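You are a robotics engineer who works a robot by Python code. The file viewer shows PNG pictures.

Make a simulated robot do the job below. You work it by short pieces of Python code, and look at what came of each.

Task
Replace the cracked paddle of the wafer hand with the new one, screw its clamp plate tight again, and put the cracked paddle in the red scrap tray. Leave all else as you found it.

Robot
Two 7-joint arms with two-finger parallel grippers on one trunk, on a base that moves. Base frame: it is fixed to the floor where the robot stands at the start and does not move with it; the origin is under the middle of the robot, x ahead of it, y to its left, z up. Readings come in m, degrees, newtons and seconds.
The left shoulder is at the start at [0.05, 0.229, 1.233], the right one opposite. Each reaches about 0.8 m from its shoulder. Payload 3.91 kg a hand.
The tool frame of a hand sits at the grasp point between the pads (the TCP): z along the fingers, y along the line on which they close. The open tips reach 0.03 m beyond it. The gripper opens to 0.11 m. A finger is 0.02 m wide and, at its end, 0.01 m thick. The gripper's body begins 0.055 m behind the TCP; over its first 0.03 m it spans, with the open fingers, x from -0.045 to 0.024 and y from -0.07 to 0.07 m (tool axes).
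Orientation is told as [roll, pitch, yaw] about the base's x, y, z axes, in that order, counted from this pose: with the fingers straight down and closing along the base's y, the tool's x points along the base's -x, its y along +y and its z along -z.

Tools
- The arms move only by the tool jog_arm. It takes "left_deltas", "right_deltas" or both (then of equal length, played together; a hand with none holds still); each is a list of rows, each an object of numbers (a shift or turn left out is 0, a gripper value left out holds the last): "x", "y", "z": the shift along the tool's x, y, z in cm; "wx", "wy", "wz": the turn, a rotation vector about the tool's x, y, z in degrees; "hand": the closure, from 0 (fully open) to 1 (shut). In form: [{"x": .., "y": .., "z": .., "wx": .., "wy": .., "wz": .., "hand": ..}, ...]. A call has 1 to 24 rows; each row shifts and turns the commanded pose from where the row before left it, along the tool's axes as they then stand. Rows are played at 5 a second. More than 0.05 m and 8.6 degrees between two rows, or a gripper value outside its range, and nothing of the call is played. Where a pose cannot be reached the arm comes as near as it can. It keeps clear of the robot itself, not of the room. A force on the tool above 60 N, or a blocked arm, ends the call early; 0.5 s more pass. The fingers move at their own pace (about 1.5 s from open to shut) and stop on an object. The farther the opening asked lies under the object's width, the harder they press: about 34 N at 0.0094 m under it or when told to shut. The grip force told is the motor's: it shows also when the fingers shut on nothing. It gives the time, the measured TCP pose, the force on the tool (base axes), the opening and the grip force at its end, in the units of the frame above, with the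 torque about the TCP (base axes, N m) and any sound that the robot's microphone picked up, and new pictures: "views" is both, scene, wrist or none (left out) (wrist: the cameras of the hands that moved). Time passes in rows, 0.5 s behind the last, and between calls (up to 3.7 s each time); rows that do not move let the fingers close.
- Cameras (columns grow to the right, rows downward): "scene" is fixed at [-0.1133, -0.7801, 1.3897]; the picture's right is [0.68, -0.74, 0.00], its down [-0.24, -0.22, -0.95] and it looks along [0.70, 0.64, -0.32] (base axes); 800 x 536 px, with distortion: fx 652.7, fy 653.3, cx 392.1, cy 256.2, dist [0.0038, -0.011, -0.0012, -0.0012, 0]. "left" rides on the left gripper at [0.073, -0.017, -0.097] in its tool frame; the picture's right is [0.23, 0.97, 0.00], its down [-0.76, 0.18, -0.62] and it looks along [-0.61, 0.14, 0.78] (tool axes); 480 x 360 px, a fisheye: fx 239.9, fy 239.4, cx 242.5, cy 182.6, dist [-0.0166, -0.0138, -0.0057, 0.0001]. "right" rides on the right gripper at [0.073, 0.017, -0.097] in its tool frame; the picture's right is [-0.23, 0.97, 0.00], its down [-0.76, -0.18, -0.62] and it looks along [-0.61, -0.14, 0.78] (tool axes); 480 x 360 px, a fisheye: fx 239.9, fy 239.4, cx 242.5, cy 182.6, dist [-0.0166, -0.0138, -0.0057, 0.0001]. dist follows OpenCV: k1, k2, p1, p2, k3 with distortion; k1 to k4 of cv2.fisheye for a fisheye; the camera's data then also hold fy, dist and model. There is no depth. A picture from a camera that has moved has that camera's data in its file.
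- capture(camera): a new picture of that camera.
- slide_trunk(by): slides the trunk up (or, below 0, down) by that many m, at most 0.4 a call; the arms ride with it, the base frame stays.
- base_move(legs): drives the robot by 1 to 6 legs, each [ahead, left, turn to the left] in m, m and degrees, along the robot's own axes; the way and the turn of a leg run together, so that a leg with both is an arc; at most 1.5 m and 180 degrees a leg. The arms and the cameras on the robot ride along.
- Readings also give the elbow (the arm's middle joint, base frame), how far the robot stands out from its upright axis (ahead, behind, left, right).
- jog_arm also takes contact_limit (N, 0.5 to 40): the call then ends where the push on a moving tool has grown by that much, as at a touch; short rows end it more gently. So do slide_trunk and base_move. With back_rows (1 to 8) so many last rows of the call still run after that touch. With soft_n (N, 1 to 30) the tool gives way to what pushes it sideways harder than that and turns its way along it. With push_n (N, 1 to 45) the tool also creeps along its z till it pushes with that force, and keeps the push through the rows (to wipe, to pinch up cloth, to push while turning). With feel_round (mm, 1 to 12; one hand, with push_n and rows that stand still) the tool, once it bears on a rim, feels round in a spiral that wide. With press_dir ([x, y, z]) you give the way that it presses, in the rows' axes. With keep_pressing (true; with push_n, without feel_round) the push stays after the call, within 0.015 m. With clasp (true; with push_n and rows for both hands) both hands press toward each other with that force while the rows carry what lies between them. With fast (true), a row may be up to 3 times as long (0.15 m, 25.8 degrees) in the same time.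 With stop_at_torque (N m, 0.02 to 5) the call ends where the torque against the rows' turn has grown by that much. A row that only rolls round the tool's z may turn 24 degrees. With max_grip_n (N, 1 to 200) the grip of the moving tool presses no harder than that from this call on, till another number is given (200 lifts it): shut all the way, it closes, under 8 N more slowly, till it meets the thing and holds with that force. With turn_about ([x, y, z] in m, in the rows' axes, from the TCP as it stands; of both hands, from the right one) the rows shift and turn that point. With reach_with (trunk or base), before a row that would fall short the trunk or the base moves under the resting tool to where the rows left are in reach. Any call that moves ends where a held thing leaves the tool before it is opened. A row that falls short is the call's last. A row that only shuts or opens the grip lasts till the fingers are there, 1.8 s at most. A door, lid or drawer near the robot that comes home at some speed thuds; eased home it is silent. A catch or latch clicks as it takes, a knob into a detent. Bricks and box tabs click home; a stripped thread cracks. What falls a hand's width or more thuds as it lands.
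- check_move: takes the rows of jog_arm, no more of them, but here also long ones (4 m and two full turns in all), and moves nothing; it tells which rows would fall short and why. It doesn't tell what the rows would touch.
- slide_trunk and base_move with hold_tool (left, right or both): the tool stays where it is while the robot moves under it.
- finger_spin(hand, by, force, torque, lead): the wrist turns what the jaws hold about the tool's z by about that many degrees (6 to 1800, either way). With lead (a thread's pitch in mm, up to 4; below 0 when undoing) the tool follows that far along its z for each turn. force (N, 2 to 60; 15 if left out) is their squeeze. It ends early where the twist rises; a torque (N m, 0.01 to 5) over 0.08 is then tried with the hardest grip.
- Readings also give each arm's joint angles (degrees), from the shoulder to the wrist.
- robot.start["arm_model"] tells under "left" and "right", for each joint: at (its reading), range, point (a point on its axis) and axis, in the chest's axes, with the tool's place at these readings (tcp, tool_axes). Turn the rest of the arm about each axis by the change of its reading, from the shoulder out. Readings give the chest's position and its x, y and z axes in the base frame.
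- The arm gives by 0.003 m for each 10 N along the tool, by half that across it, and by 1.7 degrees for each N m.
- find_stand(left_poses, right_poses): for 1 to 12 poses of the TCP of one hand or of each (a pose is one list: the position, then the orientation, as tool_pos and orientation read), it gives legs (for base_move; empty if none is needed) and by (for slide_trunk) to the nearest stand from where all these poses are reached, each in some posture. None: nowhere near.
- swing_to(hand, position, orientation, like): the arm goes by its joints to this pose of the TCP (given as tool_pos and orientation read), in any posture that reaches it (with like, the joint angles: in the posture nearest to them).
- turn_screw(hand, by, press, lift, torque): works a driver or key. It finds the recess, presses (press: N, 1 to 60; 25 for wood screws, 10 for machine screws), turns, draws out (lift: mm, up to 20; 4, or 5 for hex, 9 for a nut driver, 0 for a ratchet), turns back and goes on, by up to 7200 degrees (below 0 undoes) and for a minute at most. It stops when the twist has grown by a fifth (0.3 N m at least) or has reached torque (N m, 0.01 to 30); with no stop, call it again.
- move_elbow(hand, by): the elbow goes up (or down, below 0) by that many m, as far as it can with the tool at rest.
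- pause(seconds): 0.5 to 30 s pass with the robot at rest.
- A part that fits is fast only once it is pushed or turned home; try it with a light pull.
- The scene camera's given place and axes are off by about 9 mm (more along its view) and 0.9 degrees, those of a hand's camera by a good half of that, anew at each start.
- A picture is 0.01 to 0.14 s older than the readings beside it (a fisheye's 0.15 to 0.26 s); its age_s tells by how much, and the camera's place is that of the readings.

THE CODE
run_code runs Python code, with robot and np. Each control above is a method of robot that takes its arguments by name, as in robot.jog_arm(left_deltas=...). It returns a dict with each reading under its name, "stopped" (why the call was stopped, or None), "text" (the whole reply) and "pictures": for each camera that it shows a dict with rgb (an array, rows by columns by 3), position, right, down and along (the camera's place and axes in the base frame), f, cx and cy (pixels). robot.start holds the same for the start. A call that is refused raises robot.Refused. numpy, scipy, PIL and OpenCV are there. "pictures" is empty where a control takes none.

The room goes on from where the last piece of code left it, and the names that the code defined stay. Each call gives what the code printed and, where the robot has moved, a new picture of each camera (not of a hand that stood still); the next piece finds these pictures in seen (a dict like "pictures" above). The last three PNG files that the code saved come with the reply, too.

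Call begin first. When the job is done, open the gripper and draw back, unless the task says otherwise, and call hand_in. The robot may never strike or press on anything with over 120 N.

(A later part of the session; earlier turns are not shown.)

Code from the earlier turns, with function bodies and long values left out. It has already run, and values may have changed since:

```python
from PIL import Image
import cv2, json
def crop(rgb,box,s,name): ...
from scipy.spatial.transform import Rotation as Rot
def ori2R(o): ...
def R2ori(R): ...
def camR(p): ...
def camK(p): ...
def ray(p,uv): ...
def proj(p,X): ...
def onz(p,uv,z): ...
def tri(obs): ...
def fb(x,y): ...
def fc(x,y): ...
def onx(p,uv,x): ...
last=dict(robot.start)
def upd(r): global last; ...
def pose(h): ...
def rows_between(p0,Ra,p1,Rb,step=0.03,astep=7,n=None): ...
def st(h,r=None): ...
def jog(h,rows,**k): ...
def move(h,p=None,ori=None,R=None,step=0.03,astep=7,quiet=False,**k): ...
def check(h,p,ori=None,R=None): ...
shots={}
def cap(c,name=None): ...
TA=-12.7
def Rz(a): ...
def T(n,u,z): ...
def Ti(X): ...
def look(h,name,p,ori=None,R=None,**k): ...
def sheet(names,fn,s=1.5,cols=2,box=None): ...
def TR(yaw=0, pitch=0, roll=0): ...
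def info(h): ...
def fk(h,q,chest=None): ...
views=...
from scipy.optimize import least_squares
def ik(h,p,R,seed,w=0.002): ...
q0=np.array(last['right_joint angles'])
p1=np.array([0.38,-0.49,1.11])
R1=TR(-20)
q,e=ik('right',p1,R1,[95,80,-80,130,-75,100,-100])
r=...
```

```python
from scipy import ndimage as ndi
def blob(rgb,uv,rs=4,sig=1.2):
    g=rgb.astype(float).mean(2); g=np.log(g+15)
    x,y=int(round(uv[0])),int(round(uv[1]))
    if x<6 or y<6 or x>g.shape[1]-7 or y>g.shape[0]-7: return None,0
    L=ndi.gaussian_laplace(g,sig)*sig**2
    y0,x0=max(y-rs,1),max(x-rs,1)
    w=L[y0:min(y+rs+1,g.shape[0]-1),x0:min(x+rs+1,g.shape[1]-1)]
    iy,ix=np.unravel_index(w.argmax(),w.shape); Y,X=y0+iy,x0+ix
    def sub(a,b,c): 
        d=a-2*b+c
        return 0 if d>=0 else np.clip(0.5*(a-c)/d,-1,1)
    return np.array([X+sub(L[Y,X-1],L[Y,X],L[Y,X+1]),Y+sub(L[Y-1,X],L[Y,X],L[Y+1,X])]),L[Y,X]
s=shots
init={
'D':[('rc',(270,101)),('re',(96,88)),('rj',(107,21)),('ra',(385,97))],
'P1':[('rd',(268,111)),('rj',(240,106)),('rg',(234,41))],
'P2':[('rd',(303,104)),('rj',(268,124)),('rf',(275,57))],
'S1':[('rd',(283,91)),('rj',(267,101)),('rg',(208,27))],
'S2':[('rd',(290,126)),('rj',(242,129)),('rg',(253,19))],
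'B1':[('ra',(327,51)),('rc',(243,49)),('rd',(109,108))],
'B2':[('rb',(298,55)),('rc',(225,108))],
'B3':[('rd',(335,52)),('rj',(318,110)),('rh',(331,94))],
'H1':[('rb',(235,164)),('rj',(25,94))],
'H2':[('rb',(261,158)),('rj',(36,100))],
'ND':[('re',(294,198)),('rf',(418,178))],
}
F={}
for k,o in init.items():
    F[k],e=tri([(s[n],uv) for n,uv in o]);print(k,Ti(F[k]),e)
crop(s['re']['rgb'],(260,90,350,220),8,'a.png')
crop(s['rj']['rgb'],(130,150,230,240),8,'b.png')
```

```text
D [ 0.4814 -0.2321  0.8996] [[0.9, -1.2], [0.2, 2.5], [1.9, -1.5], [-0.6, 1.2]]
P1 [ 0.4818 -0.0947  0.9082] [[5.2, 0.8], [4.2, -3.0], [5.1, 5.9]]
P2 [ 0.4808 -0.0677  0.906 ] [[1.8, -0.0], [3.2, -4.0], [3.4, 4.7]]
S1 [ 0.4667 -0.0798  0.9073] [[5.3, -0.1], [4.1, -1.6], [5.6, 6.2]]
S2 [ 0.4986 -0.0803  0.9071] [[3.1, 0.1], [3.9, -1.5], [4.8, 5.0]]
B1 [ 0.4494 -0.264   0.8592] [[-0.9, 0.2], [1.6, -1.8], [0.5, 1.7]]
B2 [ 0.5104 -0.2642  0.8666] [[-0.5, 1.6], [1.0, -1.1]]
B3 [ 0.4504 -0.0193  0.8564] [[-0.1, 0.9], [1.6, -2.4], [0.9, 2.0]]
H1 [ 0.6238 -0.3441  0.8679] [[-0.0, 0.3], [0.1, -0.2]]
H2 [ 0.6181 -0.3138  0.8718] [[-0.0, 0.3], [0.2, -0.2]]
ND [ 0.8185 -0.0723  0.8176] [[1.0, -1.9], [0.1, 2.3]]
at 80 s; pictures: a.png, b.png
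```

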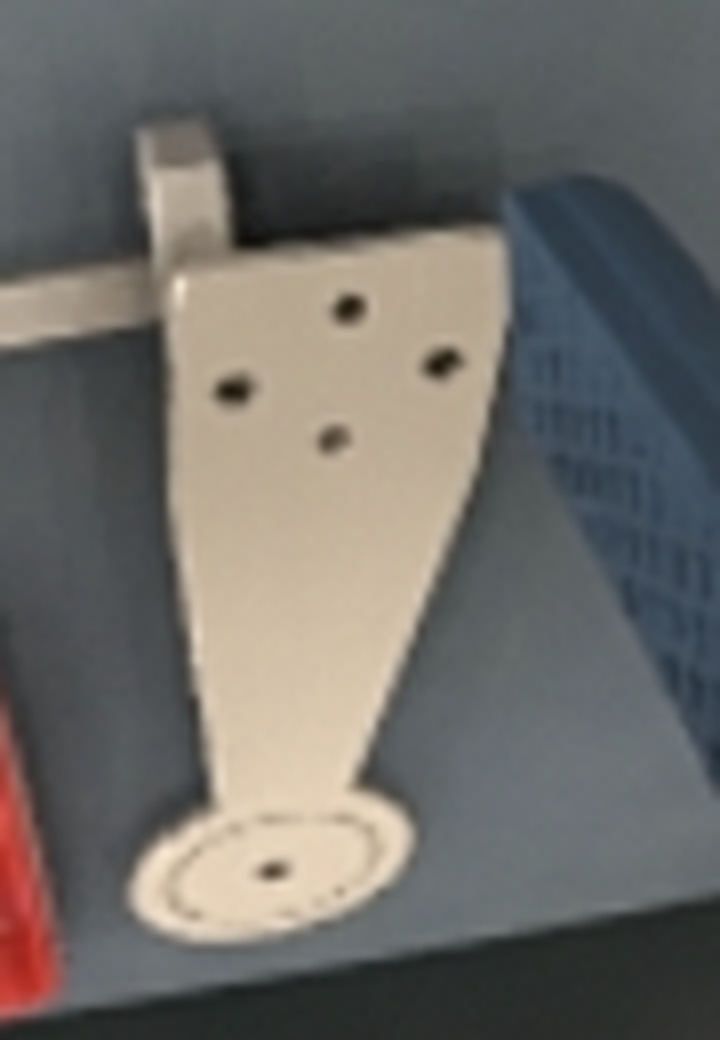

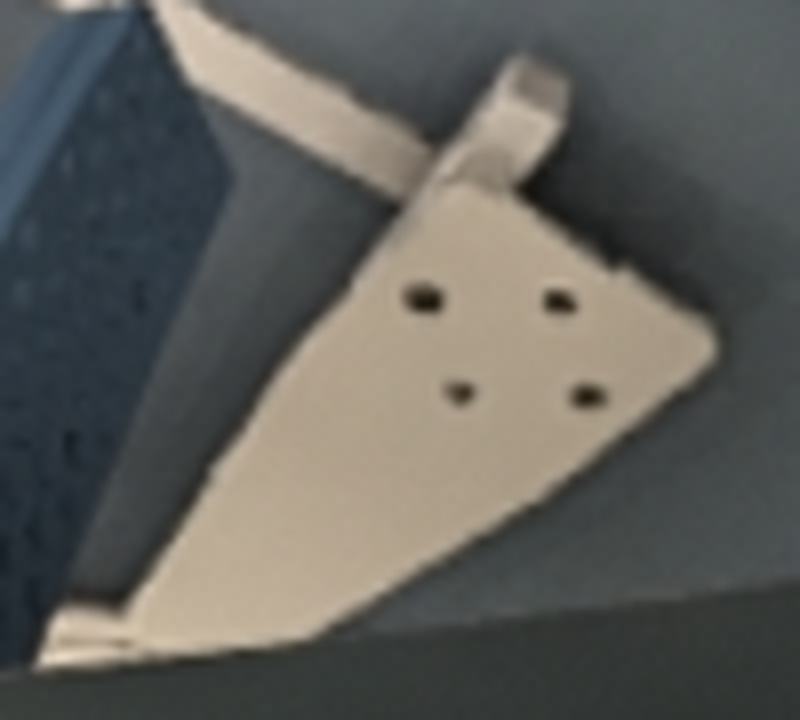

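```python
def fa(x,y): return (260+x/8-.5,90+y/8-.5)
def fb2(x,y): return (130+x/8-.5,150+y/8-.5)
init.update({'N1':[('re',fa(349,308)),('rj',fb2(559,301))],'N2':[('re',fa(333,438)),('rj',fb2(459,392))],
 'N3':[('re',fa(234,389)),('rj',fb2(423,298))],'N4':[('re',fa(441,362)),('rj',fb2(588,397))]})
for k in ('N1','N2','N3','N4'): F[k],e=tri([(s[n],uv) for n,uv in init[k]])
# nominal mounts from reported data
def mount(p): return p['R'].T@(p['position']-p['tcp']), p['R'].T@camR(p)
for n in ('ra','rg','ri','la','le'): print(n,mount(s[n])[0],Rot.from_matrix(mount(s[n])[1]).as_rotvec(degrees=True))
NOM={}
for h,c in (('right','r'),('left','l')):
    ns=[n for n in s if n[0]==c and n[1].isalpha()]
    NOM[h]=(np.mean([mount(s[n])[0] for n in ns],0),Rot.from_matrix([mount(s[n])[1] for n in ns]).mean().as_matrix())
CAL={'right':np.zeros(6),'left':np.zeros(6)}
def fix(p,h,c=None,d=None):
    c=CAL[h] if c is None else c
    t0,Rm=NOM[h]; Rc=camR(p); Rt=Rc@Rm.T; tcp=p['position']-Rt@t0
    if d is not None:
        tcp=tcp+d[:3]; Rt=Rot.from_rotvec(d[3:]).as_matrix()@Rt
    Rn=Rt@Rot.from_rotvec(c[3:]).as_matrix()@Rm
    q=dict(p); q['position']=tcp+Rt@(t0+c[:3]); q['right'],q['down'],q['along']=Rn.T; q['tcp']=tcp;q['R']=Rt
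    return q
def hand(n): return 'right' if n[0] in 'rk' else 'left'
def ba(obs,F,sp=0.0004,sr=0.0015):
    keys=sorted({k for n,k in obs}); vs=sorted({n for n,k in obs})
    x0=np.r_[CAL['right'],CAL['left'],np.concatenate([F[k] for k in keys]),np.zeros(6*len(vs))]
    o=12+3*len(keys)
    byv={n:[k for k in keys if (n,k) in obs] for n in vs}
    def f(x):
        C={'right':x[:6],'left':x[6:12]};X={k:x[12+3*i:15+3*i] for i,k in enumerate(keys)};res=[]
        for j,n in enumerate(vs):
            q=fix(s[n],hand(n),C[hand(n)],x[o+6*j:o+6*j+6])
            res.append(((proj(q,[X[k] for k in byv[n]]).reshape(-1,2)-np.array([obs[n,k] for k in byv[n]]))/0.3).ravel())
        res.append(x[:12]/np.tile([.005]*3+[.01]*3,2)); res.append(x[o:]/np.tile([sp]*3+[sr]*3,len(vs)))
        return np.concatenate(res)
    r=least_squares(f,x0,loss='soft_l1',x_scale=1e-3); x=r.x
    CAL['right'],CAL['left']=x[:6].copy(),x[6:12].copy()
    for i,k in enumerate(keys): F[k]=x[12+3*i:15+3*i].copy()
    DV={n:x[o+6*j:o+6*j+6] for j,n in enumerate(vs)}
    err={(n,k):proj(fix(s[n],hand(n),None,DV[n]),F[k])-obs[n,k] for n,k in obs}
    return DV,err,r
obs={}
for k,o in init.items():
    for n,uv in o:
        b,_=blob(s[n]['rgb'],uv,2,2.0 if k in('S1','S2','D') else 1.2)
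        if b is not None: obs[n,k]=b
DV,err,r=ba(obs,F)
print(CAL['right'][:3]*1000,np.degrees(CAL['right'][3:]))
for k in F: print(k,Ti(F[k]),[np.round(e,1).tolist() for (n,kk),e in err.items() if kk==k])
```

```text
ra [ 0.0726  0.0162 -0.0961] [-27.4501 -34.49    98.8274]
rg [ 0.0728  0.0189 -0.0973] [-27.4002 -34.6182  98.8063]
ri [ 0.0725  0.0174 -0.0965] [-27.4801 -34.727   98.7089]
la [ 0.0732 -0.0159 -0.0961] [-32.5586 -25.8254  73.82  ]
le [ 0.0726 -0.017  -0.0966] [-32.4712 -25.7349  73.7299]
[-6.3648  1.4251 -4.2238] [-0.5629  0.7781 -0.3666]
D [ 0.483  -0.2273  0.904 ] [[-0.1, 0.0], [0.0, 0.1], [0.3, -0.3], [0.0, 0.1]]
P1 [ 0.4784 -0.0951  0.9294] [[0.3, -0.0], [-0.1, -0.0], [0.0, 0.1]]
P2 [ 0.4818 -0.0666  0.9208] [[-0.2, 0.7], [0.4, -0.3], [0.1, -0.1]]
S1 [ 0.4645 -0.0814  0.9347] [[3.0, 0.0], [-0.3, -0.1], [-0.1, 0.1]]
S2 [ 0.494  -0.0807  0.9325] [[-0.6, -0.1], [-0.1, 0.2], [-0.1, -0.2]]
B1 [ 0.4524 -0.2593  0.8649] [[-0.0, -0.1], [-0.0, 0.1], [0.0, 0.1]]
B2 [ 0.5125 -0.2595  0.8706] [[-0.1, 0.2], [0.1, -0.2]]
B3 [ 0.4507 -0.0199  0.8732] [[-0.1, -0.1], [0.0, 0.1], [0.0, 0.1]]
H1 [ 0.6218 -0.3387  0.8747] [[-0.0, -0.1], [-0.1, 0.1]]
H2 [ 0.6219 -0.3092  0.8746] [[0.0, -0.2], [-0.2, 0.1]]
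ND [ 0.8702 -0.0636  0.7862] [[0.1, -0.7], [0.1, 0.6]]
N1 [ 0.6189 -0.0557  0.8544] [[-0.1, -0.1], [0.0, 0.2]]
N2 [ 0.6459 -0.059   0.8545] [[-0.0, -0.0], [0.0, 0.0]]
N3 [ 0.6271 -0.0748  0.8598] [[0.1, 0.1], [-0.0, -0.1]]
N4 [ 0.6356 -0.0404  0.8518] [[-0.1, -0.1], [0.0, 0.1]]
at 80 s; pictures: none, as the robot has not moved
```

```python
VS=[n for n in s if n[0] in 'rl' and n[1].isalpha()]+['k1']
# rough positions by hand, then detect
guess=dict(D=(0.483,-0.228,0.904),P1=(0.4805,-0.095,0.916),P2=(0.4805,-0.067,0.916),S1=(0.465,-0.081,0.92),S2=(0.496,-0.081,0.92))
def tile(items,fn,half=14,sc=5,cols=12):
    W=2*half*sc; rows=(len(items)+cols-1)//cols
    o=np.zeros((rows*W,cols*W,3),np.uint8)
    for i,(rgb,uv,marks,lab) in enumerate(items):
        M=np.array([[sc,0,W/2-sc*uv[0]],[0,sc,W/2-sc*uv[1]]],float)
        im=cv2.warpAffine(rgb,M,(W,W),flags=cv2.INTER_CUBIC)
        for m,c in marks:
            x,y=(M@np.r_[m,1]).round().astype(int); cv2.drawMarker(im,(int(x),int(y)),c,cv2.MARKER_CROSS,9,1)
        cv2.putText(im,lab,(2,12),0,0.45,(255,255,0),1)
        o[(i//cols)*W:(i//cols+1)*W,(i%cols)*W:(i%cols+1)*W]=im
    Image.fromarray(o).save(fn)
linit={
'la':dict(D=(105,96),P1=(249,122),P2=(282,130),S1=(270,109),S2=(260,143),B1=(99,56),B3=(326,93)),
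'lb':dict(D=(116,23),P1=(303,53),P2=(341,66),S1=(333,42),S2=(315,81),B3=(384,36),H1=(71,120),H2=(83,120)),
'lc':dict(D=(152,167),P1=(278,95),P2=(308,79),S1=(285,69),S2=(303,105),B3=(326,17)),
'le':dict(P1=(221,96),P2=(248,116),S1=(252,89),S2=(219,113),B3=(297,113)),
'lf':dict(D=(79,123),P1=(217,147),P2=(249,154),S1=(237,132),S2=(229,169),B1=(78,87),B3=(298,120)),
'lg':dict(D=(188,79),P1=(340,135),P2=(372,150),S1=(365,126),B1=(186,39),B3=(419,122)),
'rd':dict(D=(129,141)),'re':dict(P1=(260,41),P2=(298,34),S1=(277,16),S2=(283,59),B1=(76,56)),
'rf':dict(D=(185,192),P1=(250,85),S1=(247,56),S2=(280,86),B3=(327,31)),
'rg':dict(D=(266,179),P2=(225,7)),'rh':dict(P1=(265,148),P2=(297,143),S1=(280,126),S2=(285,163),B1=(116,143)),
'ri':dict(D=(69,171),P1=(211,111),P2=(244,101),S1=(223,87),S2=(233,124),B1=(43,141),B3=(265,47)),
'rb':dict(D=(354,34)),'rc':dict(S1=(412,146),S2=(398,170),B3=(425,132)),
'k1':dict(D=(368,98),B1=(322,61),H1=(270,205),H2=(293,201))}
for n,d in linit.items():
    for k,uv in d.items():
        b,_=blob(s[n]['rgb'],uv,3,2.0 if k in('S1','S2','D') else 1.2)
        if b is not None: obs[n,k]=b
tile([(s[n]['rgb'],uv,[(uv,(255,0,0))],n+k) for (n,k),uv in sorted(obs.items(),key=lambda a:a[0][::-1])],'a.png',12,5,13)
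```

```text
at 80 s; pictures: a.png
```

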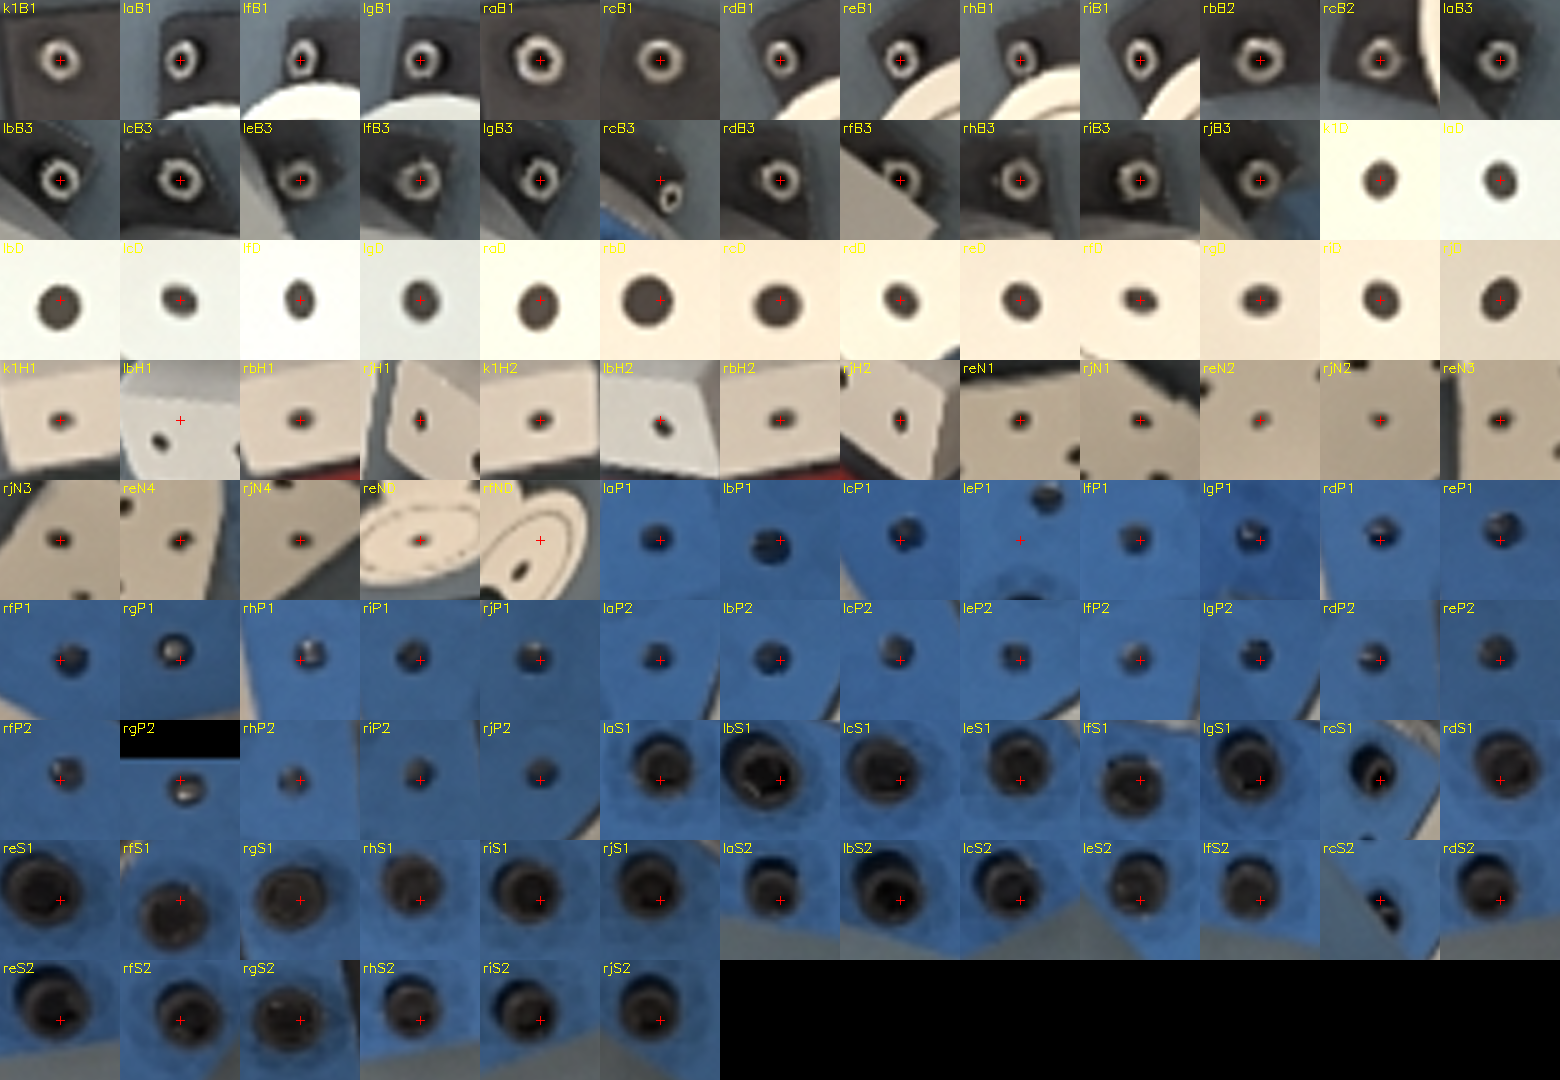

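```python
def cent(rgb,uv,rad=8,ch=None,sc=4,lo=None):
    W=2*rad*sc
    M=np.array([[sc,0,W/2-sc*uv[0]],[0,sc,W/2-sc*uv[1]]],float)
    im=cv2.warpAffine(rgb,M,(W,W),flags=cv2.INTER_CUBIC,borderMode=cv2.BORDER_REPLICATE).astype(float)
    g=im.mean(2) if ch is None else im[...,2]-0.7*im[...,0]
    g=ndi.gaussian_filter(g,1.5)
    yy,xx=np.mgrid[:W,:W]; rr=np.hypot(xx-W/2,yy-W/2)
    bg=np.median(g[(rr>0.7*W/2)&(rr<W/2)]); inner=np.where(rr<0.45*W/2,g,1e9); iy,ix=np.unravel_index(inner.argmin(),g.shape)
    th=(bg+g[iy,ix])/2
    lab,_=ndi.label(g<th); m=ndi.binary_fill_holes(lab==lab[iy,ix])
    if m[0].any() or m[-1].any() or m[:,0].any() or m[:,-1].any(): return None
    c=ndi.center_of_mass(m)
    return np.array([(c[1]-W/2)/sc+uv[0],(c[0]-W/2)/sc+uv[1]])
for k in [('rc','B3'),('rf','B3'),('rc','S2'),('rc','S1')]: obs.pop(k,None)
obs['lb','H1']=obs['lb','H1']+[-4,4.4]; obs['le','P1']=obs['le','P1']+[5.4,-8.4]; obs['rf','ND']=obs['rf','ND']+[-4,6]
for (n,k),uv in list(obs.items()):
    if k[0]=='B': continue
    rad={'D':10,'P':8,'S':14,'H':5,'N':4}[k[0]]
    c=cent(s[n]['rgb'],uv,rad,'b' if k[0] in 'PS' else None)
    if c is not None: c=cent(s[n]['rgb'],c,rad,'b' if k[0] in 'PS' else None)
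    if c is None: print('drop',n,k); obs.pop((n,k))
    else: obs[n,k]=c
DV,err,r=ba(obs,F)
for h in CAL: print(h,CAL[h][:3]*1000,np.degrees(CAL[h][3:]))
for k in F: print(k,Ti(F[k]),'n',sum(kk==k for n,kk in err),'rms %.2f'%np.sqrt(np.mean([e@e for (n,kk),e in err.items() if kk==k])))
for n in DV: print(n,np.round(DV[n][:3]*1000,2),np.round(np.degrees(DV[n][3:]),2),np.round((fix(s[n],hand(n))['tcp']-s[n]['tcp'])*1000,1))
```

```text
drop rd S2
right [-3.9408  3.5176 -2.815 ] [ 0.0052  0.064  -0.5241]
left [-7.1648  1.8143  2.0798] [ 0.0719 -0.2812  0.3622]
D [ 0.4832 -0.2271  0.9036] n 15 rms 0.10
P1 [ 0.4826 -0.0932  0.9133] n 13 rms 0.09
P2 [ 0.4824 -0.0653  0.9135] n 13 rms 0.10
S1 [ 0.4667 -0.0791  0.9167] n 13 rms 0.10
S2 [ 0.4987 -0.079   0.9163] n 11 rms 0.10
B1 [ 0.4525 -0.2593  0.8654] n 10 rms 0.14
B2 [ 0.5142 -0.2591  0.8664] n 2 rms 0.14
B3 [ 0.4514 -0.0177  0.8665] n 10 rms 0.10
H1 [ 0.6235 -0.339   0.8741] n 4 rms 0.10
H2 [ 0.6234 -0.3089  0.8742] n 4 rms 0.07
ND [ 0.7746 -0.0733  0.8539] n 2 rms 0.02
N1 [ 0.6132 -0.0575  0.8631] n 2 rms 0.08
N2 [ 0.6407 -0.0604  0.8619] n 2 rms 0.07
N3 [ 0.6241 -0.0756  0.8652] n 2 rms 0.07
N4 [ 0.63   -0.0425  0.86  ] n 2 rms 0.02
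k1 [0.17 0.01 0.23] [ 0.01 -0.03 -0.02] [-0.5 -0.9 -0.5]
la [-0.41 -0.33  0.04] [-0.03  0.02  0.02] [-0.5  1.2 -0.5]
lb [ 0.09 -0.46  0.1 ] [-0.04 -0.01 -0.  ] [ 0.  -0.6  0.3]
lc [0.44 0.27 0.01] [ 0.02 -0.02  0.  ] [-0.6 -0.8 -0.6]
le [0.67 0.38 0.21] [ 0.03 -0.02  0.  ] [-0.4 -0.1 -0.2]
lf [-0.23  0.28  0.19] [ 0.02  0.02 -0.05] [ 0.5 -0.4 -0.2]
lg [-0.09 -0.18 -0.86] [-0. -0. -0.] [0.2 1.  0.7]
ra [0.41 0.28 0.25] [ 0.03 -0.02 -0.02] [-0.5 -0.7 -0.6]
rb [ 0.07 -0.56 -0.27] [-0.02  0.    0.01] [-0.8  0.5  0.2]
rc [-0.27  0.07 -0.13] [0.   0.02 0.01] [ 0.4 -0.5  0.7]
rd [0.1  0.28 0.12] [ 0.   -0.   -0.01] [-1.1 -1.  -0.6]
re [-0.28 -0.07  0.06] [-0.01  0.02 -0.04] [ 1.2 -0.2  0.2]
rf [-0.12  0.09 -0.19] [0.02 0.01 0.02] [ 0.9  0.3 -0.6]
rg [-0.62  0.01  0.03] [0.01 0.02 0.04] [1.7 0.1 0.7]
rh [ 0.74  0.34 -0.02] [ 0.03 -0.03  0.02] [-0.  -1.  -1.3]
ri [ 0.06 -0.24  0.1 ] [-0.02 -0.   -0.01] [0.1 0.1 0. ]
rj [-0.38 -0.48 -0.5 ] [-0.03  0.02 -0.  ] [-0.2  0.4  1.3]
at 80 s; pictures: none, as the robot has not moved
```

```python
def V(n): return fix(s[n],hand(n),None,DV.get(n))
def ortho(p,n0,n1,u0,u1,z,res=0.0002,grid=0.01):
    # top view in table frame: picture up = +n, picture left = +u
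    ns=np.arange(n1,n0,-res);us=np.arange(u1,u0,-res)
    U,N=np.meshgrid(us,ns); X=np.stack([N,U,np.full_like(N,z)],-1).reshape(-1,3)@Rz(TA).T
    uv=proj(p,X).reshape(len(ns),len(us),2).astype(np.float32)
    im=cv2.remap(p['rgb'],uv[...,0],uv[...,1],cv2.INTER_CUBIC)
    if grid:
        ov=im.copy()
        for n in np.arange(np.ceil(n0/grid)*grid,n1,grid):
            y=int(round((n1-n)/res)); cv2.line(ov,(0,y),(im.shape[1],y),(0,255,0),1)
        for u in np.arange(np.ceil(u0/grid)*grid,u1,grid):
            x=int(round((u1-u)/res)); cv2.line(ov,(x,0),(x,im.shape[0]),(0,255,0),1)
        im=cv2.addWeighted(im,0.78,ov,0.22,0)
        for n in np.arange(np.ceil(n0/grid)*grid,n1,grid):
            cv2.putText(im,'%d'%round(n*1000),(0,int((n1-n)/res)),0,0.4,(255,255,0),1)
        for u in np.arange(np.ceil(u0/grid)*grid,u1,grid):
            cv2.putText(im,'%d'%round(u*1000),(int((u1-u)/res)-14,12),0,0.38,(255,255,0),1)
    return im
def save(ims,fn): Image.fromarray(np.hstack(ims) if isinstance(ims,list) else ims).save(fn)
save([ortho(V(n),0.42,0.56,-0.385,-0.305,0.872) for n in('ra','rb','rc','k1')],'a.png')
crop(s['ra']['rgb'],(170,25,300,175),7,'b.png')
```

```text
at 80 s; pictures: a.png, b.png
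```

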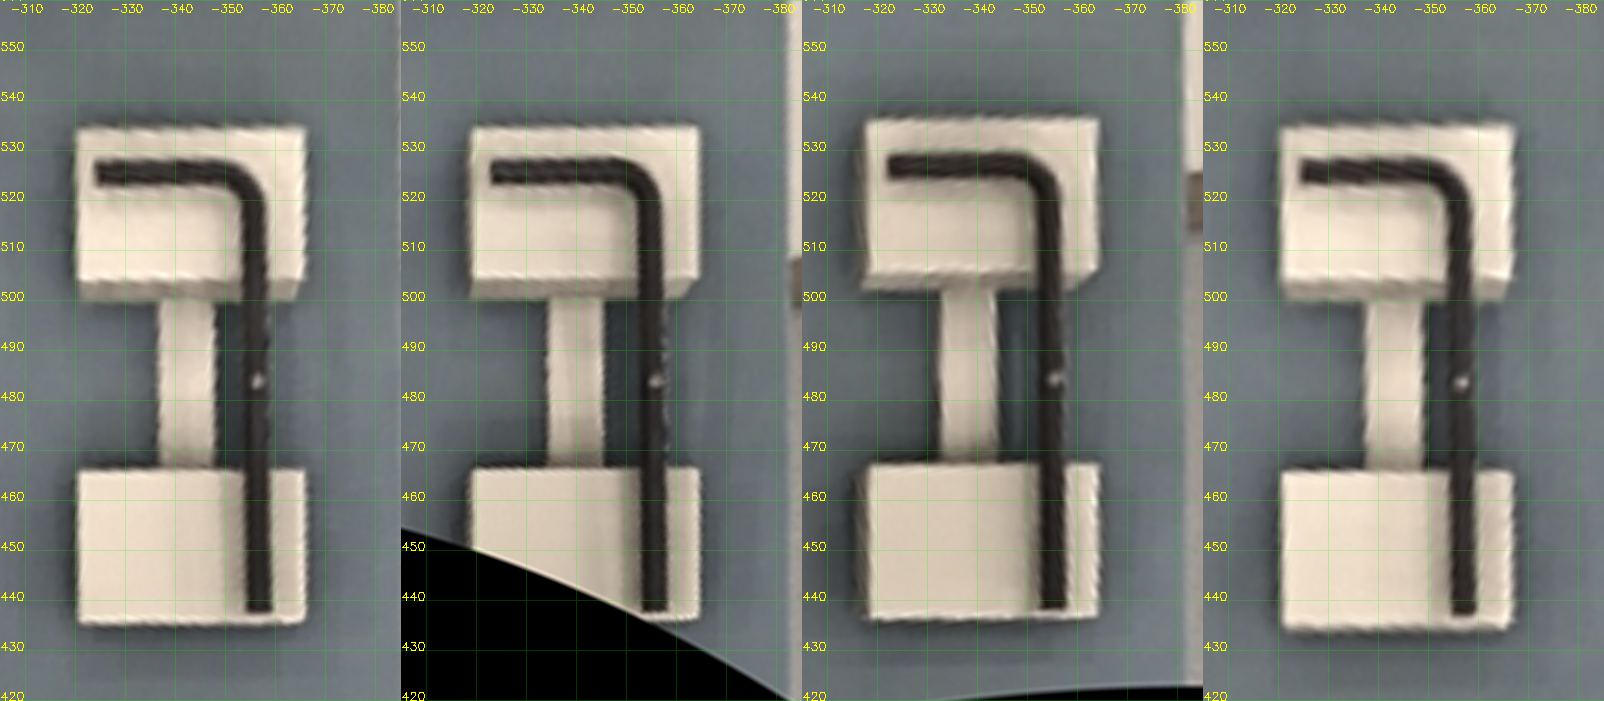

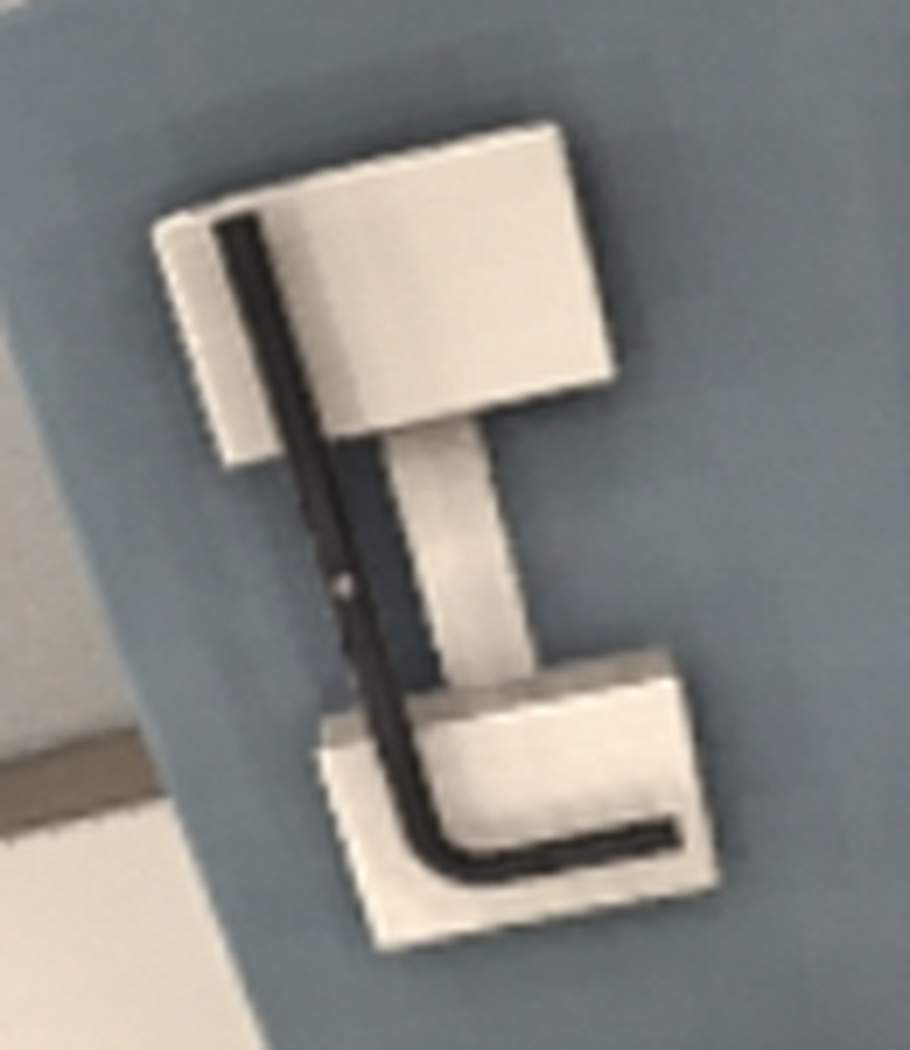

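```python
def otri(items,z,n1,u1,res=0.0002,W=None):
    # items: (view, x, y) in ortho picture px
    o=[]
    for n,x,y in items:
        p=V(n) if isinstance(n,str) else n
        o.append((p,proj(p,T(n1-y*res,u1-x*res,z))))
    X,e=tri(o);return Ti(X),e
W=401
def o4(*pts): return otri([(n,x-i*W,y) for i,(n,(x,y)) in enumerate(zip(('ra','rb','rc','k1'),pts)) if x],0.872,0.56,-0.305)
print('dot',o4((258,381),(655,381),(1054,378),(1462,383)))
print('short end',o4((95,173),(491,172),(888,166),(1301,171)))
print('tip',o4((259,613),(655,612),(1053,609),(1464,616)))
print('blk far L',o4((77,128),(472,127),(867,120),(1281,127)))
print('blk far R',o4((305,127),(699,127),(1099,120),(1513,125)))
print('blk near farL',o4((79,470),(473,469),(870,465),(1282,472)))
print('blk near farR',o4((305,471),(699,469),(1099,464),(1513,473)))
print('bar',o4((187,300),(575,299),(967,290),(1394,300)))
```

```text
dot (array([ 0.4856, -0.3576,  0.8665]), [[0.0, -0.1], [0.0, 0.0], [0.1, -0.2], [-0.0, 0.2]])
short end (array([ 0.5305, -0.3243,  0.8632]), [[-0.2, 0.2], [-0.1, 0.0], [0.2, -0.1], [0.1, -0.0]])
tip (array([ 0.4381, -0.3583,  0.8643]), [[0.0, 0.0], [0.1, 0.1], [0.2, -0.3], [-0.1, 0.2]])
blk far L (array([ 0.5407, -0.3203,  0.8619]), [[0.0, 0.1], [0.1, -0.1], [0.1, -0.2], [-0.1, 0.2]])
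blk far R (array([ 0.5406, -0.3685,  0.8623]), [[-0.1, 0.1], [-0.2, 0.2], [0.2, -0.1], [0.1, -0.0]])
blk near farL (array([ 0.4683, -0.3206,  0.8628]), [[0.2, -0.0], [-0.1, 0.1], [0.2, -0.2], [-0.1, 0.2]])
blk near farR (array([ 0.4685, -0.3687,  0.8615]), [[-0.2, 0.2], [-0.2, 0.1], [0.4, -0.4], [0.1, 0.2]])
bar (array([ 0.5085, -0.3445,  0.8519]), [[0.1, -0.1], [0.0, 0.1], [0.0, -0.1], [-0.1, 0.1]])
at 80 s; pictures: none, as the robot has not moved
```

```python
def grip(h,w=None,c=None,n=1,**k):
    if c is None: c=float(np.clip(1-w/0.11,0,1))
    r=jog(h,[dict(hand=c)]+[dict()]*n,**k); st(h); return r
def shot(h,name=None):
    p=cap(h,name); return fix(p,h)
def overlay(p,pts,fn=None,box=None,sc=5,lines=(),col=(255,0,0)):
    if box is None: box=(0,0,480,360)
    x0,y0,x1,y1=box
    M=np.array([[sc,0,-sc*x0],[0,sc,-sc*y0]],float)
    im=cv2.warpAffine(p['rgb'],M,(int((x1-x0)*sc),int((y1-y0)*sc)),flags=cv2.INTER_CUBIC)
    def P(X): return (proj(p,X).reshape(-1,2)-[x0,y0])*sc
    for X in pts:
        x,y=P(X)[0]; cv2.drawMarker(im,(int(round(x)),int(round(y))),col,cv2.MARKER_CROSS,11,1)
    for L in lines:
        L=np.array(L); Q=np.concatenate([np.linspace(L[i],L[i+1],6) for i in range(len(L)-1)])
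        cv2.polylines(im,[(P(Q)*16).round().astype(np.int32)],False,(0,255,0),1,cv2.LINE_AA,4)
    if fn: Image.fromarray(im).save(fn)
    return im
def tw(p,X): return p['tcp']+np.array(X)@p['R'].T
def wt(p,X): return (np.array(X)-p['tcp'])@p['R']
def padlines(p,w): return [tw(p,[[.01,sg*w/2,-0.02],[.01,sg*w/2,0.03],[-.01,sg*w/2,0.03],[-.01,sg*w/2,-0.02]]) for sg in(-1,1)]
move('right',T(0.48,-0.25,1.0),R=TR(0))
move('right',T(0.481,-0.358,0.95),R=TR(0));info('right')
a=shot('right');A=overlay(a,[],None,(80,60,400,260),2.5,padlines(a,last['right_width']))
grip('right',0.024)
b=shot('right','g24');B=overlay(b,[],None,(160,100,320,200),5,padlines(b,last['right_width']))
save([A,B],'a.png')
for i in range(3):
    upd(robot.pause(seconds=0.5));st('right');print(shot('right')['tcp'])
```

```text
right t 82.2 pos [0.4125, -0.3485, 1.0005] ori [-0.3, 0.0, -13.2] F [-0.1, -0.2, -0.2] M [0.01, 0.03, -0.01] w 0.1098 g 0.1 stop None
right t 83.5 pos [0.3893, -0.455, 0.9487] ori [0.2, -0.3, -12.4] F [0.0, 0.2, -0.4] M [-0.01, -0.01, -0.01] w 0.1098 g 0.1 stop None
   q [63.6, 73.6, -81.2, 127.6, -106.1, 81.2, -113.2] elbow(T) [ 0.3491 -0.6269  1.1904] chest z 1.2336
right t 85.0 pos [0.3893, -0.4552, 0.9487] ori [0.2, -0.3, -12.4] F [-0.5, -0.2, 0.3] M [0.0, 0.01, -0.03] w 0.0237 g 0.1 stop None
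right t 85.5 pos [0.3893, -0.4553, 0.9487] ori [0.2, -0.3, -12.4] F [-0.4, -0.2, -0.9] M [0.06, 0.01, 0.01] w 0.0237 g 0.1 stop None
[ 0.39   -0.4563  0.9481]
right t 86.0 pos [0.3893, -0.4552, 0.9487] ori [0.2, -0.3, -12.4] F [0.0, -0.2, 0.6] M [0.04, -0.02, -0.02] w 0.0237 g 0.1 stop None
[ 0.39   -0.4563  0.9481]
right t 86.5 pos [0.3893, -0.4552, 0.9487] ori [0.2, -0.3, -12.4] F [0.1, -0.8, 0.0] M [0.01, 0.0, 0.01] w 0.0237 g 0.0 stop None
[ 0.39   -0.4563  0.9481]
at 87 s; pictures: scene, right, a.png
```

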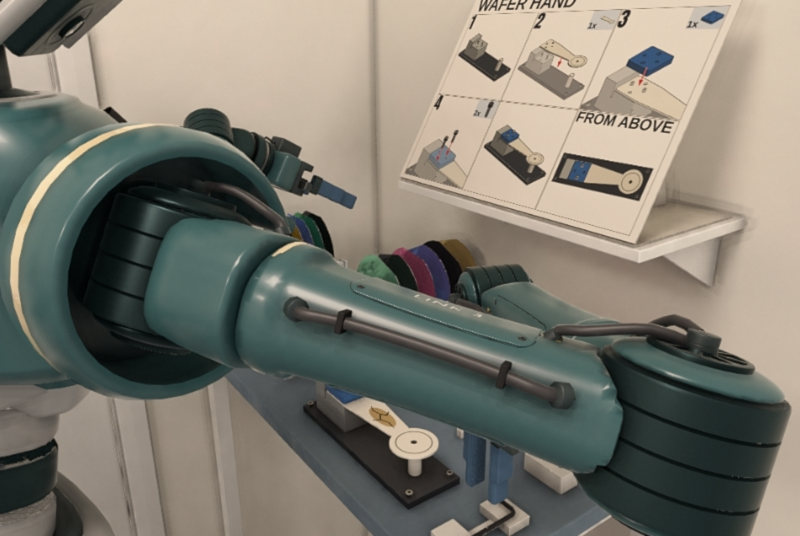

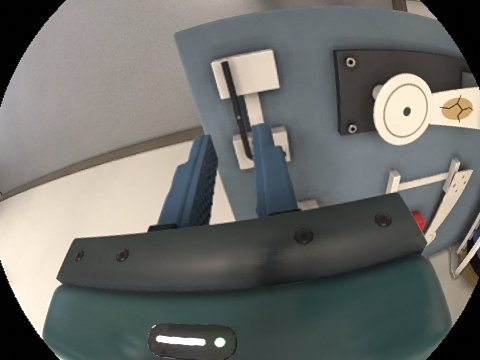

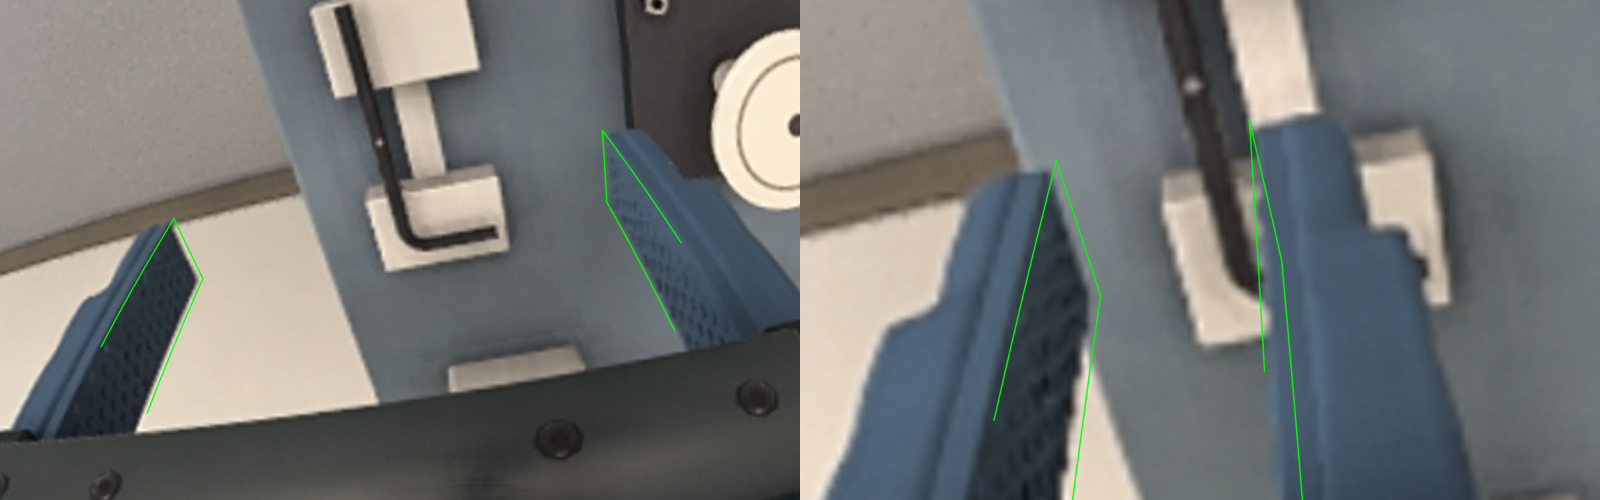

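```python
def cpose(h):
    p=shot(h); return p['tcp'],p['R']
def goto(h,p=None,R=None,step=0.03,astep=7,quiet=False,cur=None,**k):
    p0,Ra=cpose(h) if cur is None else cur
    p=p0 if p is None else np.array(p,float); R=Ra if R is None else R
    r=jog(h,rows_between(p0,Ra,p,R,step,astep)+[{}],**k)
    if not quiet:
        st(h); a,b=cpose(h); print('   cam-pose T',Ti(a),'err mm',np.round(Ti(a-p)*1000,1),'deg',np.round(Ti(Rot.from_matrix(b@R.T).as_rotvec(degrees=True)),2))
    return r
KEYP=T(0.4815,-0.3578,0.887)
goto('right',KEYP+[0,0,0.02],TR(0.3))
r=goto('right',KEYP,TR(0.3),step=0.005,contact_limit=5)
b=shot('right','key_pre');overlay(b,[],'a.png',(160,60,320,200),6,padlines(b,last['right_width']))
```

```text
right t 87.3 pos [0.3914, -0.4534, 0.9075] ori [-0.3, 0.2, -12.2] F [-0.2, 0.3, 0.4] M [0.02, -0.02, 0.01] w 0.0237 g 0.0 stop None
   cam-pose T [ 0.4816 -0.3577  0.9081] err mm [0.1 0.1 1.1] deg [-0.35  0.23  0.13]
right t 88.7 pos [0.3923, -0.4531, 0.8863] ori [0.2, -0.1, -12.2] F [-0.9, 1.0, 0.2] M [-0.01, 0.02, 0.0] w 0.0237 g 0.1 stop None
   cam-pose T [ 0.4825 -0.3556  0.8875] err mm [1.  2.2 0.5] deg [ 0.16 -0.12  0.12]
at 89 s; pictures: scene, right, a.png
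```

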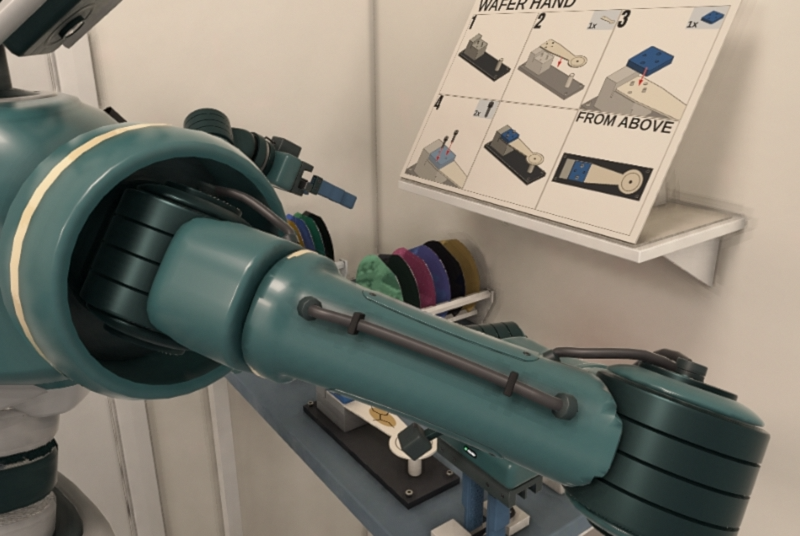

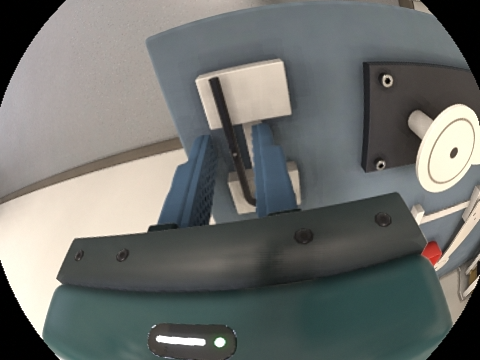

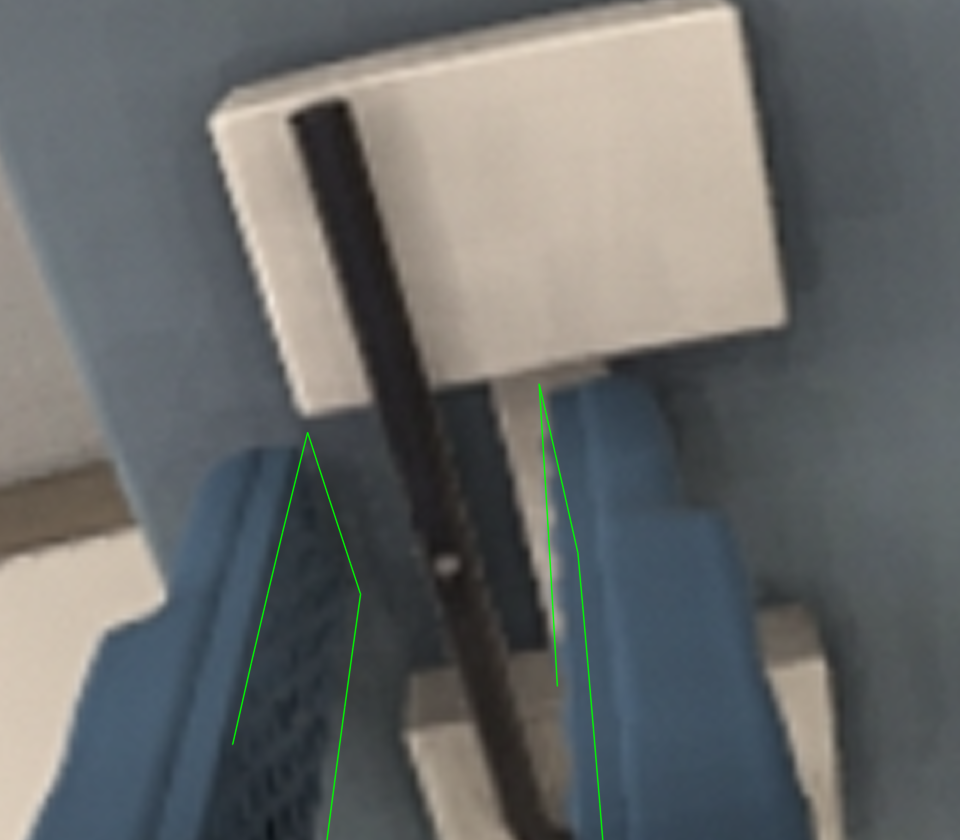

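```python
d=onz(b,(160+448/6,60+565/6),0.8665); t=onz(b,(160+319/6,60+108/6),0.8643)
print(Ti(d),Ti(t),wt(b,d),wt(b,t))
dy=wt(b,d)[1]+0.0005
jog('right',[dict(y=dy*100),{}])
grip('right',0.012)
grip('right',c=1.0,n=3)
b=shot('right','key_grip');overlay(b,[],'a.png',(160,60,320,220),6,padlines(b,last['right_width']))
KEYGRIP=(b['tcp'].copy(),b['R'].copy());print(Ti(b['tcp']))
```

```text
[ 0.4857 -0.3557  0.8665] [ 0.439  -0.3563  0.8643] [-0.0032 -0.0002  0.021 ] [ 0.0435 -0.0004  0.0231]
right t 90.0 pos [0.3923, -0.4533, 0.8865] ori [0.2, -0.1, -12.7] F [-0.1, 0.2, -0.1] M [0.0, 0.03, 0.02] w 0.012 g 0.0 stop None
right t 91.2 pos [0.3923, -0.4533, 0.8865] ori [0.2, -0.1, -12.7] F [-0.9, 0.2, -0.4] M [-0.03, -0.02, 0.01] w 0.0045 g 34.0 stop None
[ 0.4824 -0.3555  0.8869]
at 91 s; pictures: scene, right, a.png
```

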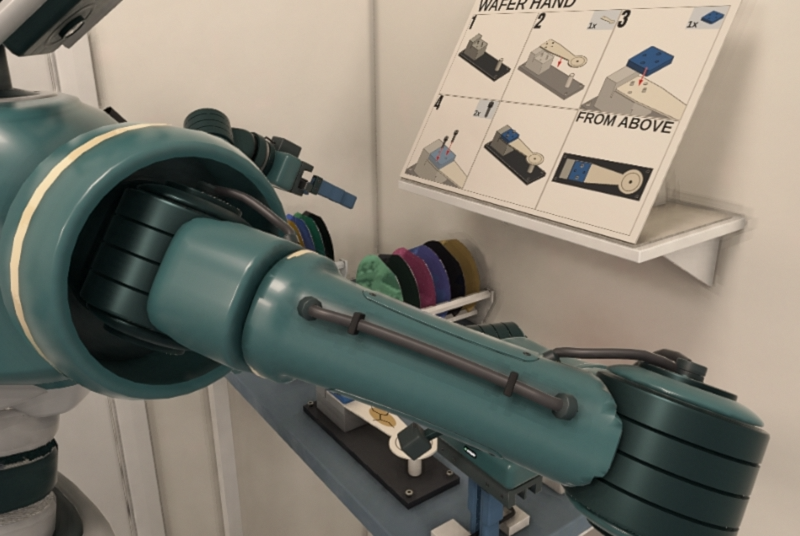

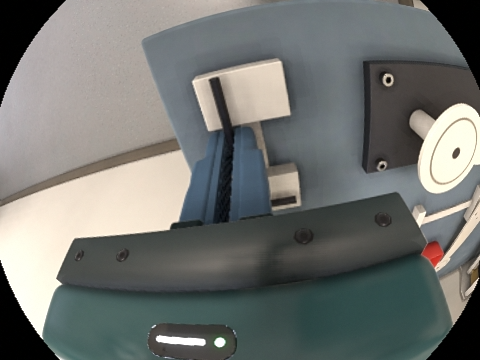

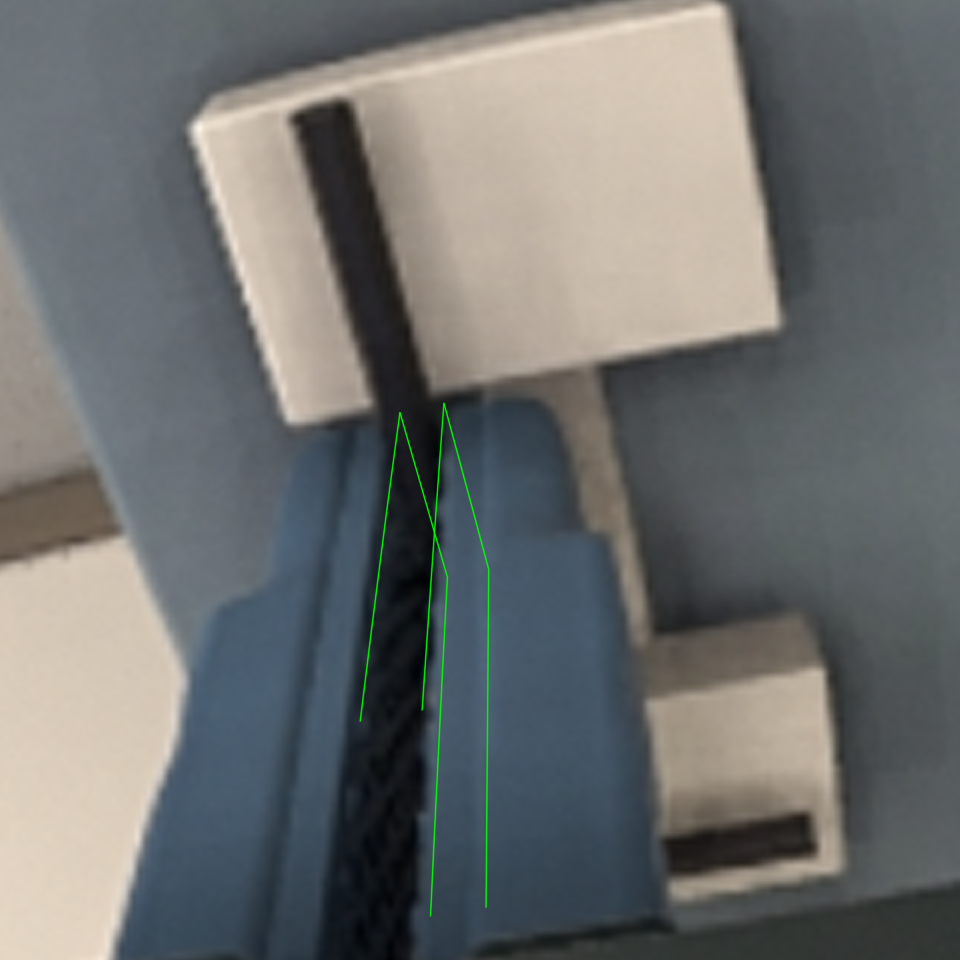

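```python
jog('right',[dict(z=-0.5)]*4+[dict(z=-2)]*5+[{}]);st('right')
b=shot('right','key_up');overlay(b,[tw(b,[0.0435,-0.0004,0.023])],'a.png',(160,60,320,220),5)
RH=TR(85,-55); pH=T(0.49,-0.18,1.05)
RL=np.array([RH[:,1],RH[:,2],RH[:,0]]).T
pL=pH+RH@np.array([-0.046,0,0.023])
print(Ti(pL),R2ori(RL),np.linalg.det(RL))
print(ik('right',pH,RH,last['right_joint angles']))
print(ik('left',pL,RL,[87,12,-98,96,-87,63,-110]))
print(check('right',pH,R=RH))
```

```text
right t 93.4 pos [0.3915, -0.4542, 1.0072] ori [0.2, -0.2, -12.7] F [0.2, 0.4, -0.8] M [0.02, -0.01, -0.02] w 0.0045 g 33.6 stop None
[ 0.4939 -0.1349  1.0745] [-35.    0.  -17.7] 0.9999999999999999
(array([ 123.3506,   56.8911, -147.    ,  132.39  , -105.8295,    2.577 , -172.    ]), np.float64(1.5952832401003476))
(array([  85.9238,   20.1487,  -85.7729,   98.2806,  -74.8256,   63.2748, -123.6406]), np.float64(0.0004165373930115333))
right hand would fall short: row 10, 11, 12 (row 10: joint 7 at its end (1 is at the shoulder); short by 0.01 m and 5.0 degrees; another posture of the arm reaches the last pose; with reach_with the robot looks for a place from which the rows are in reach)
at 93 s; pictures: scene, right, a.png
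```

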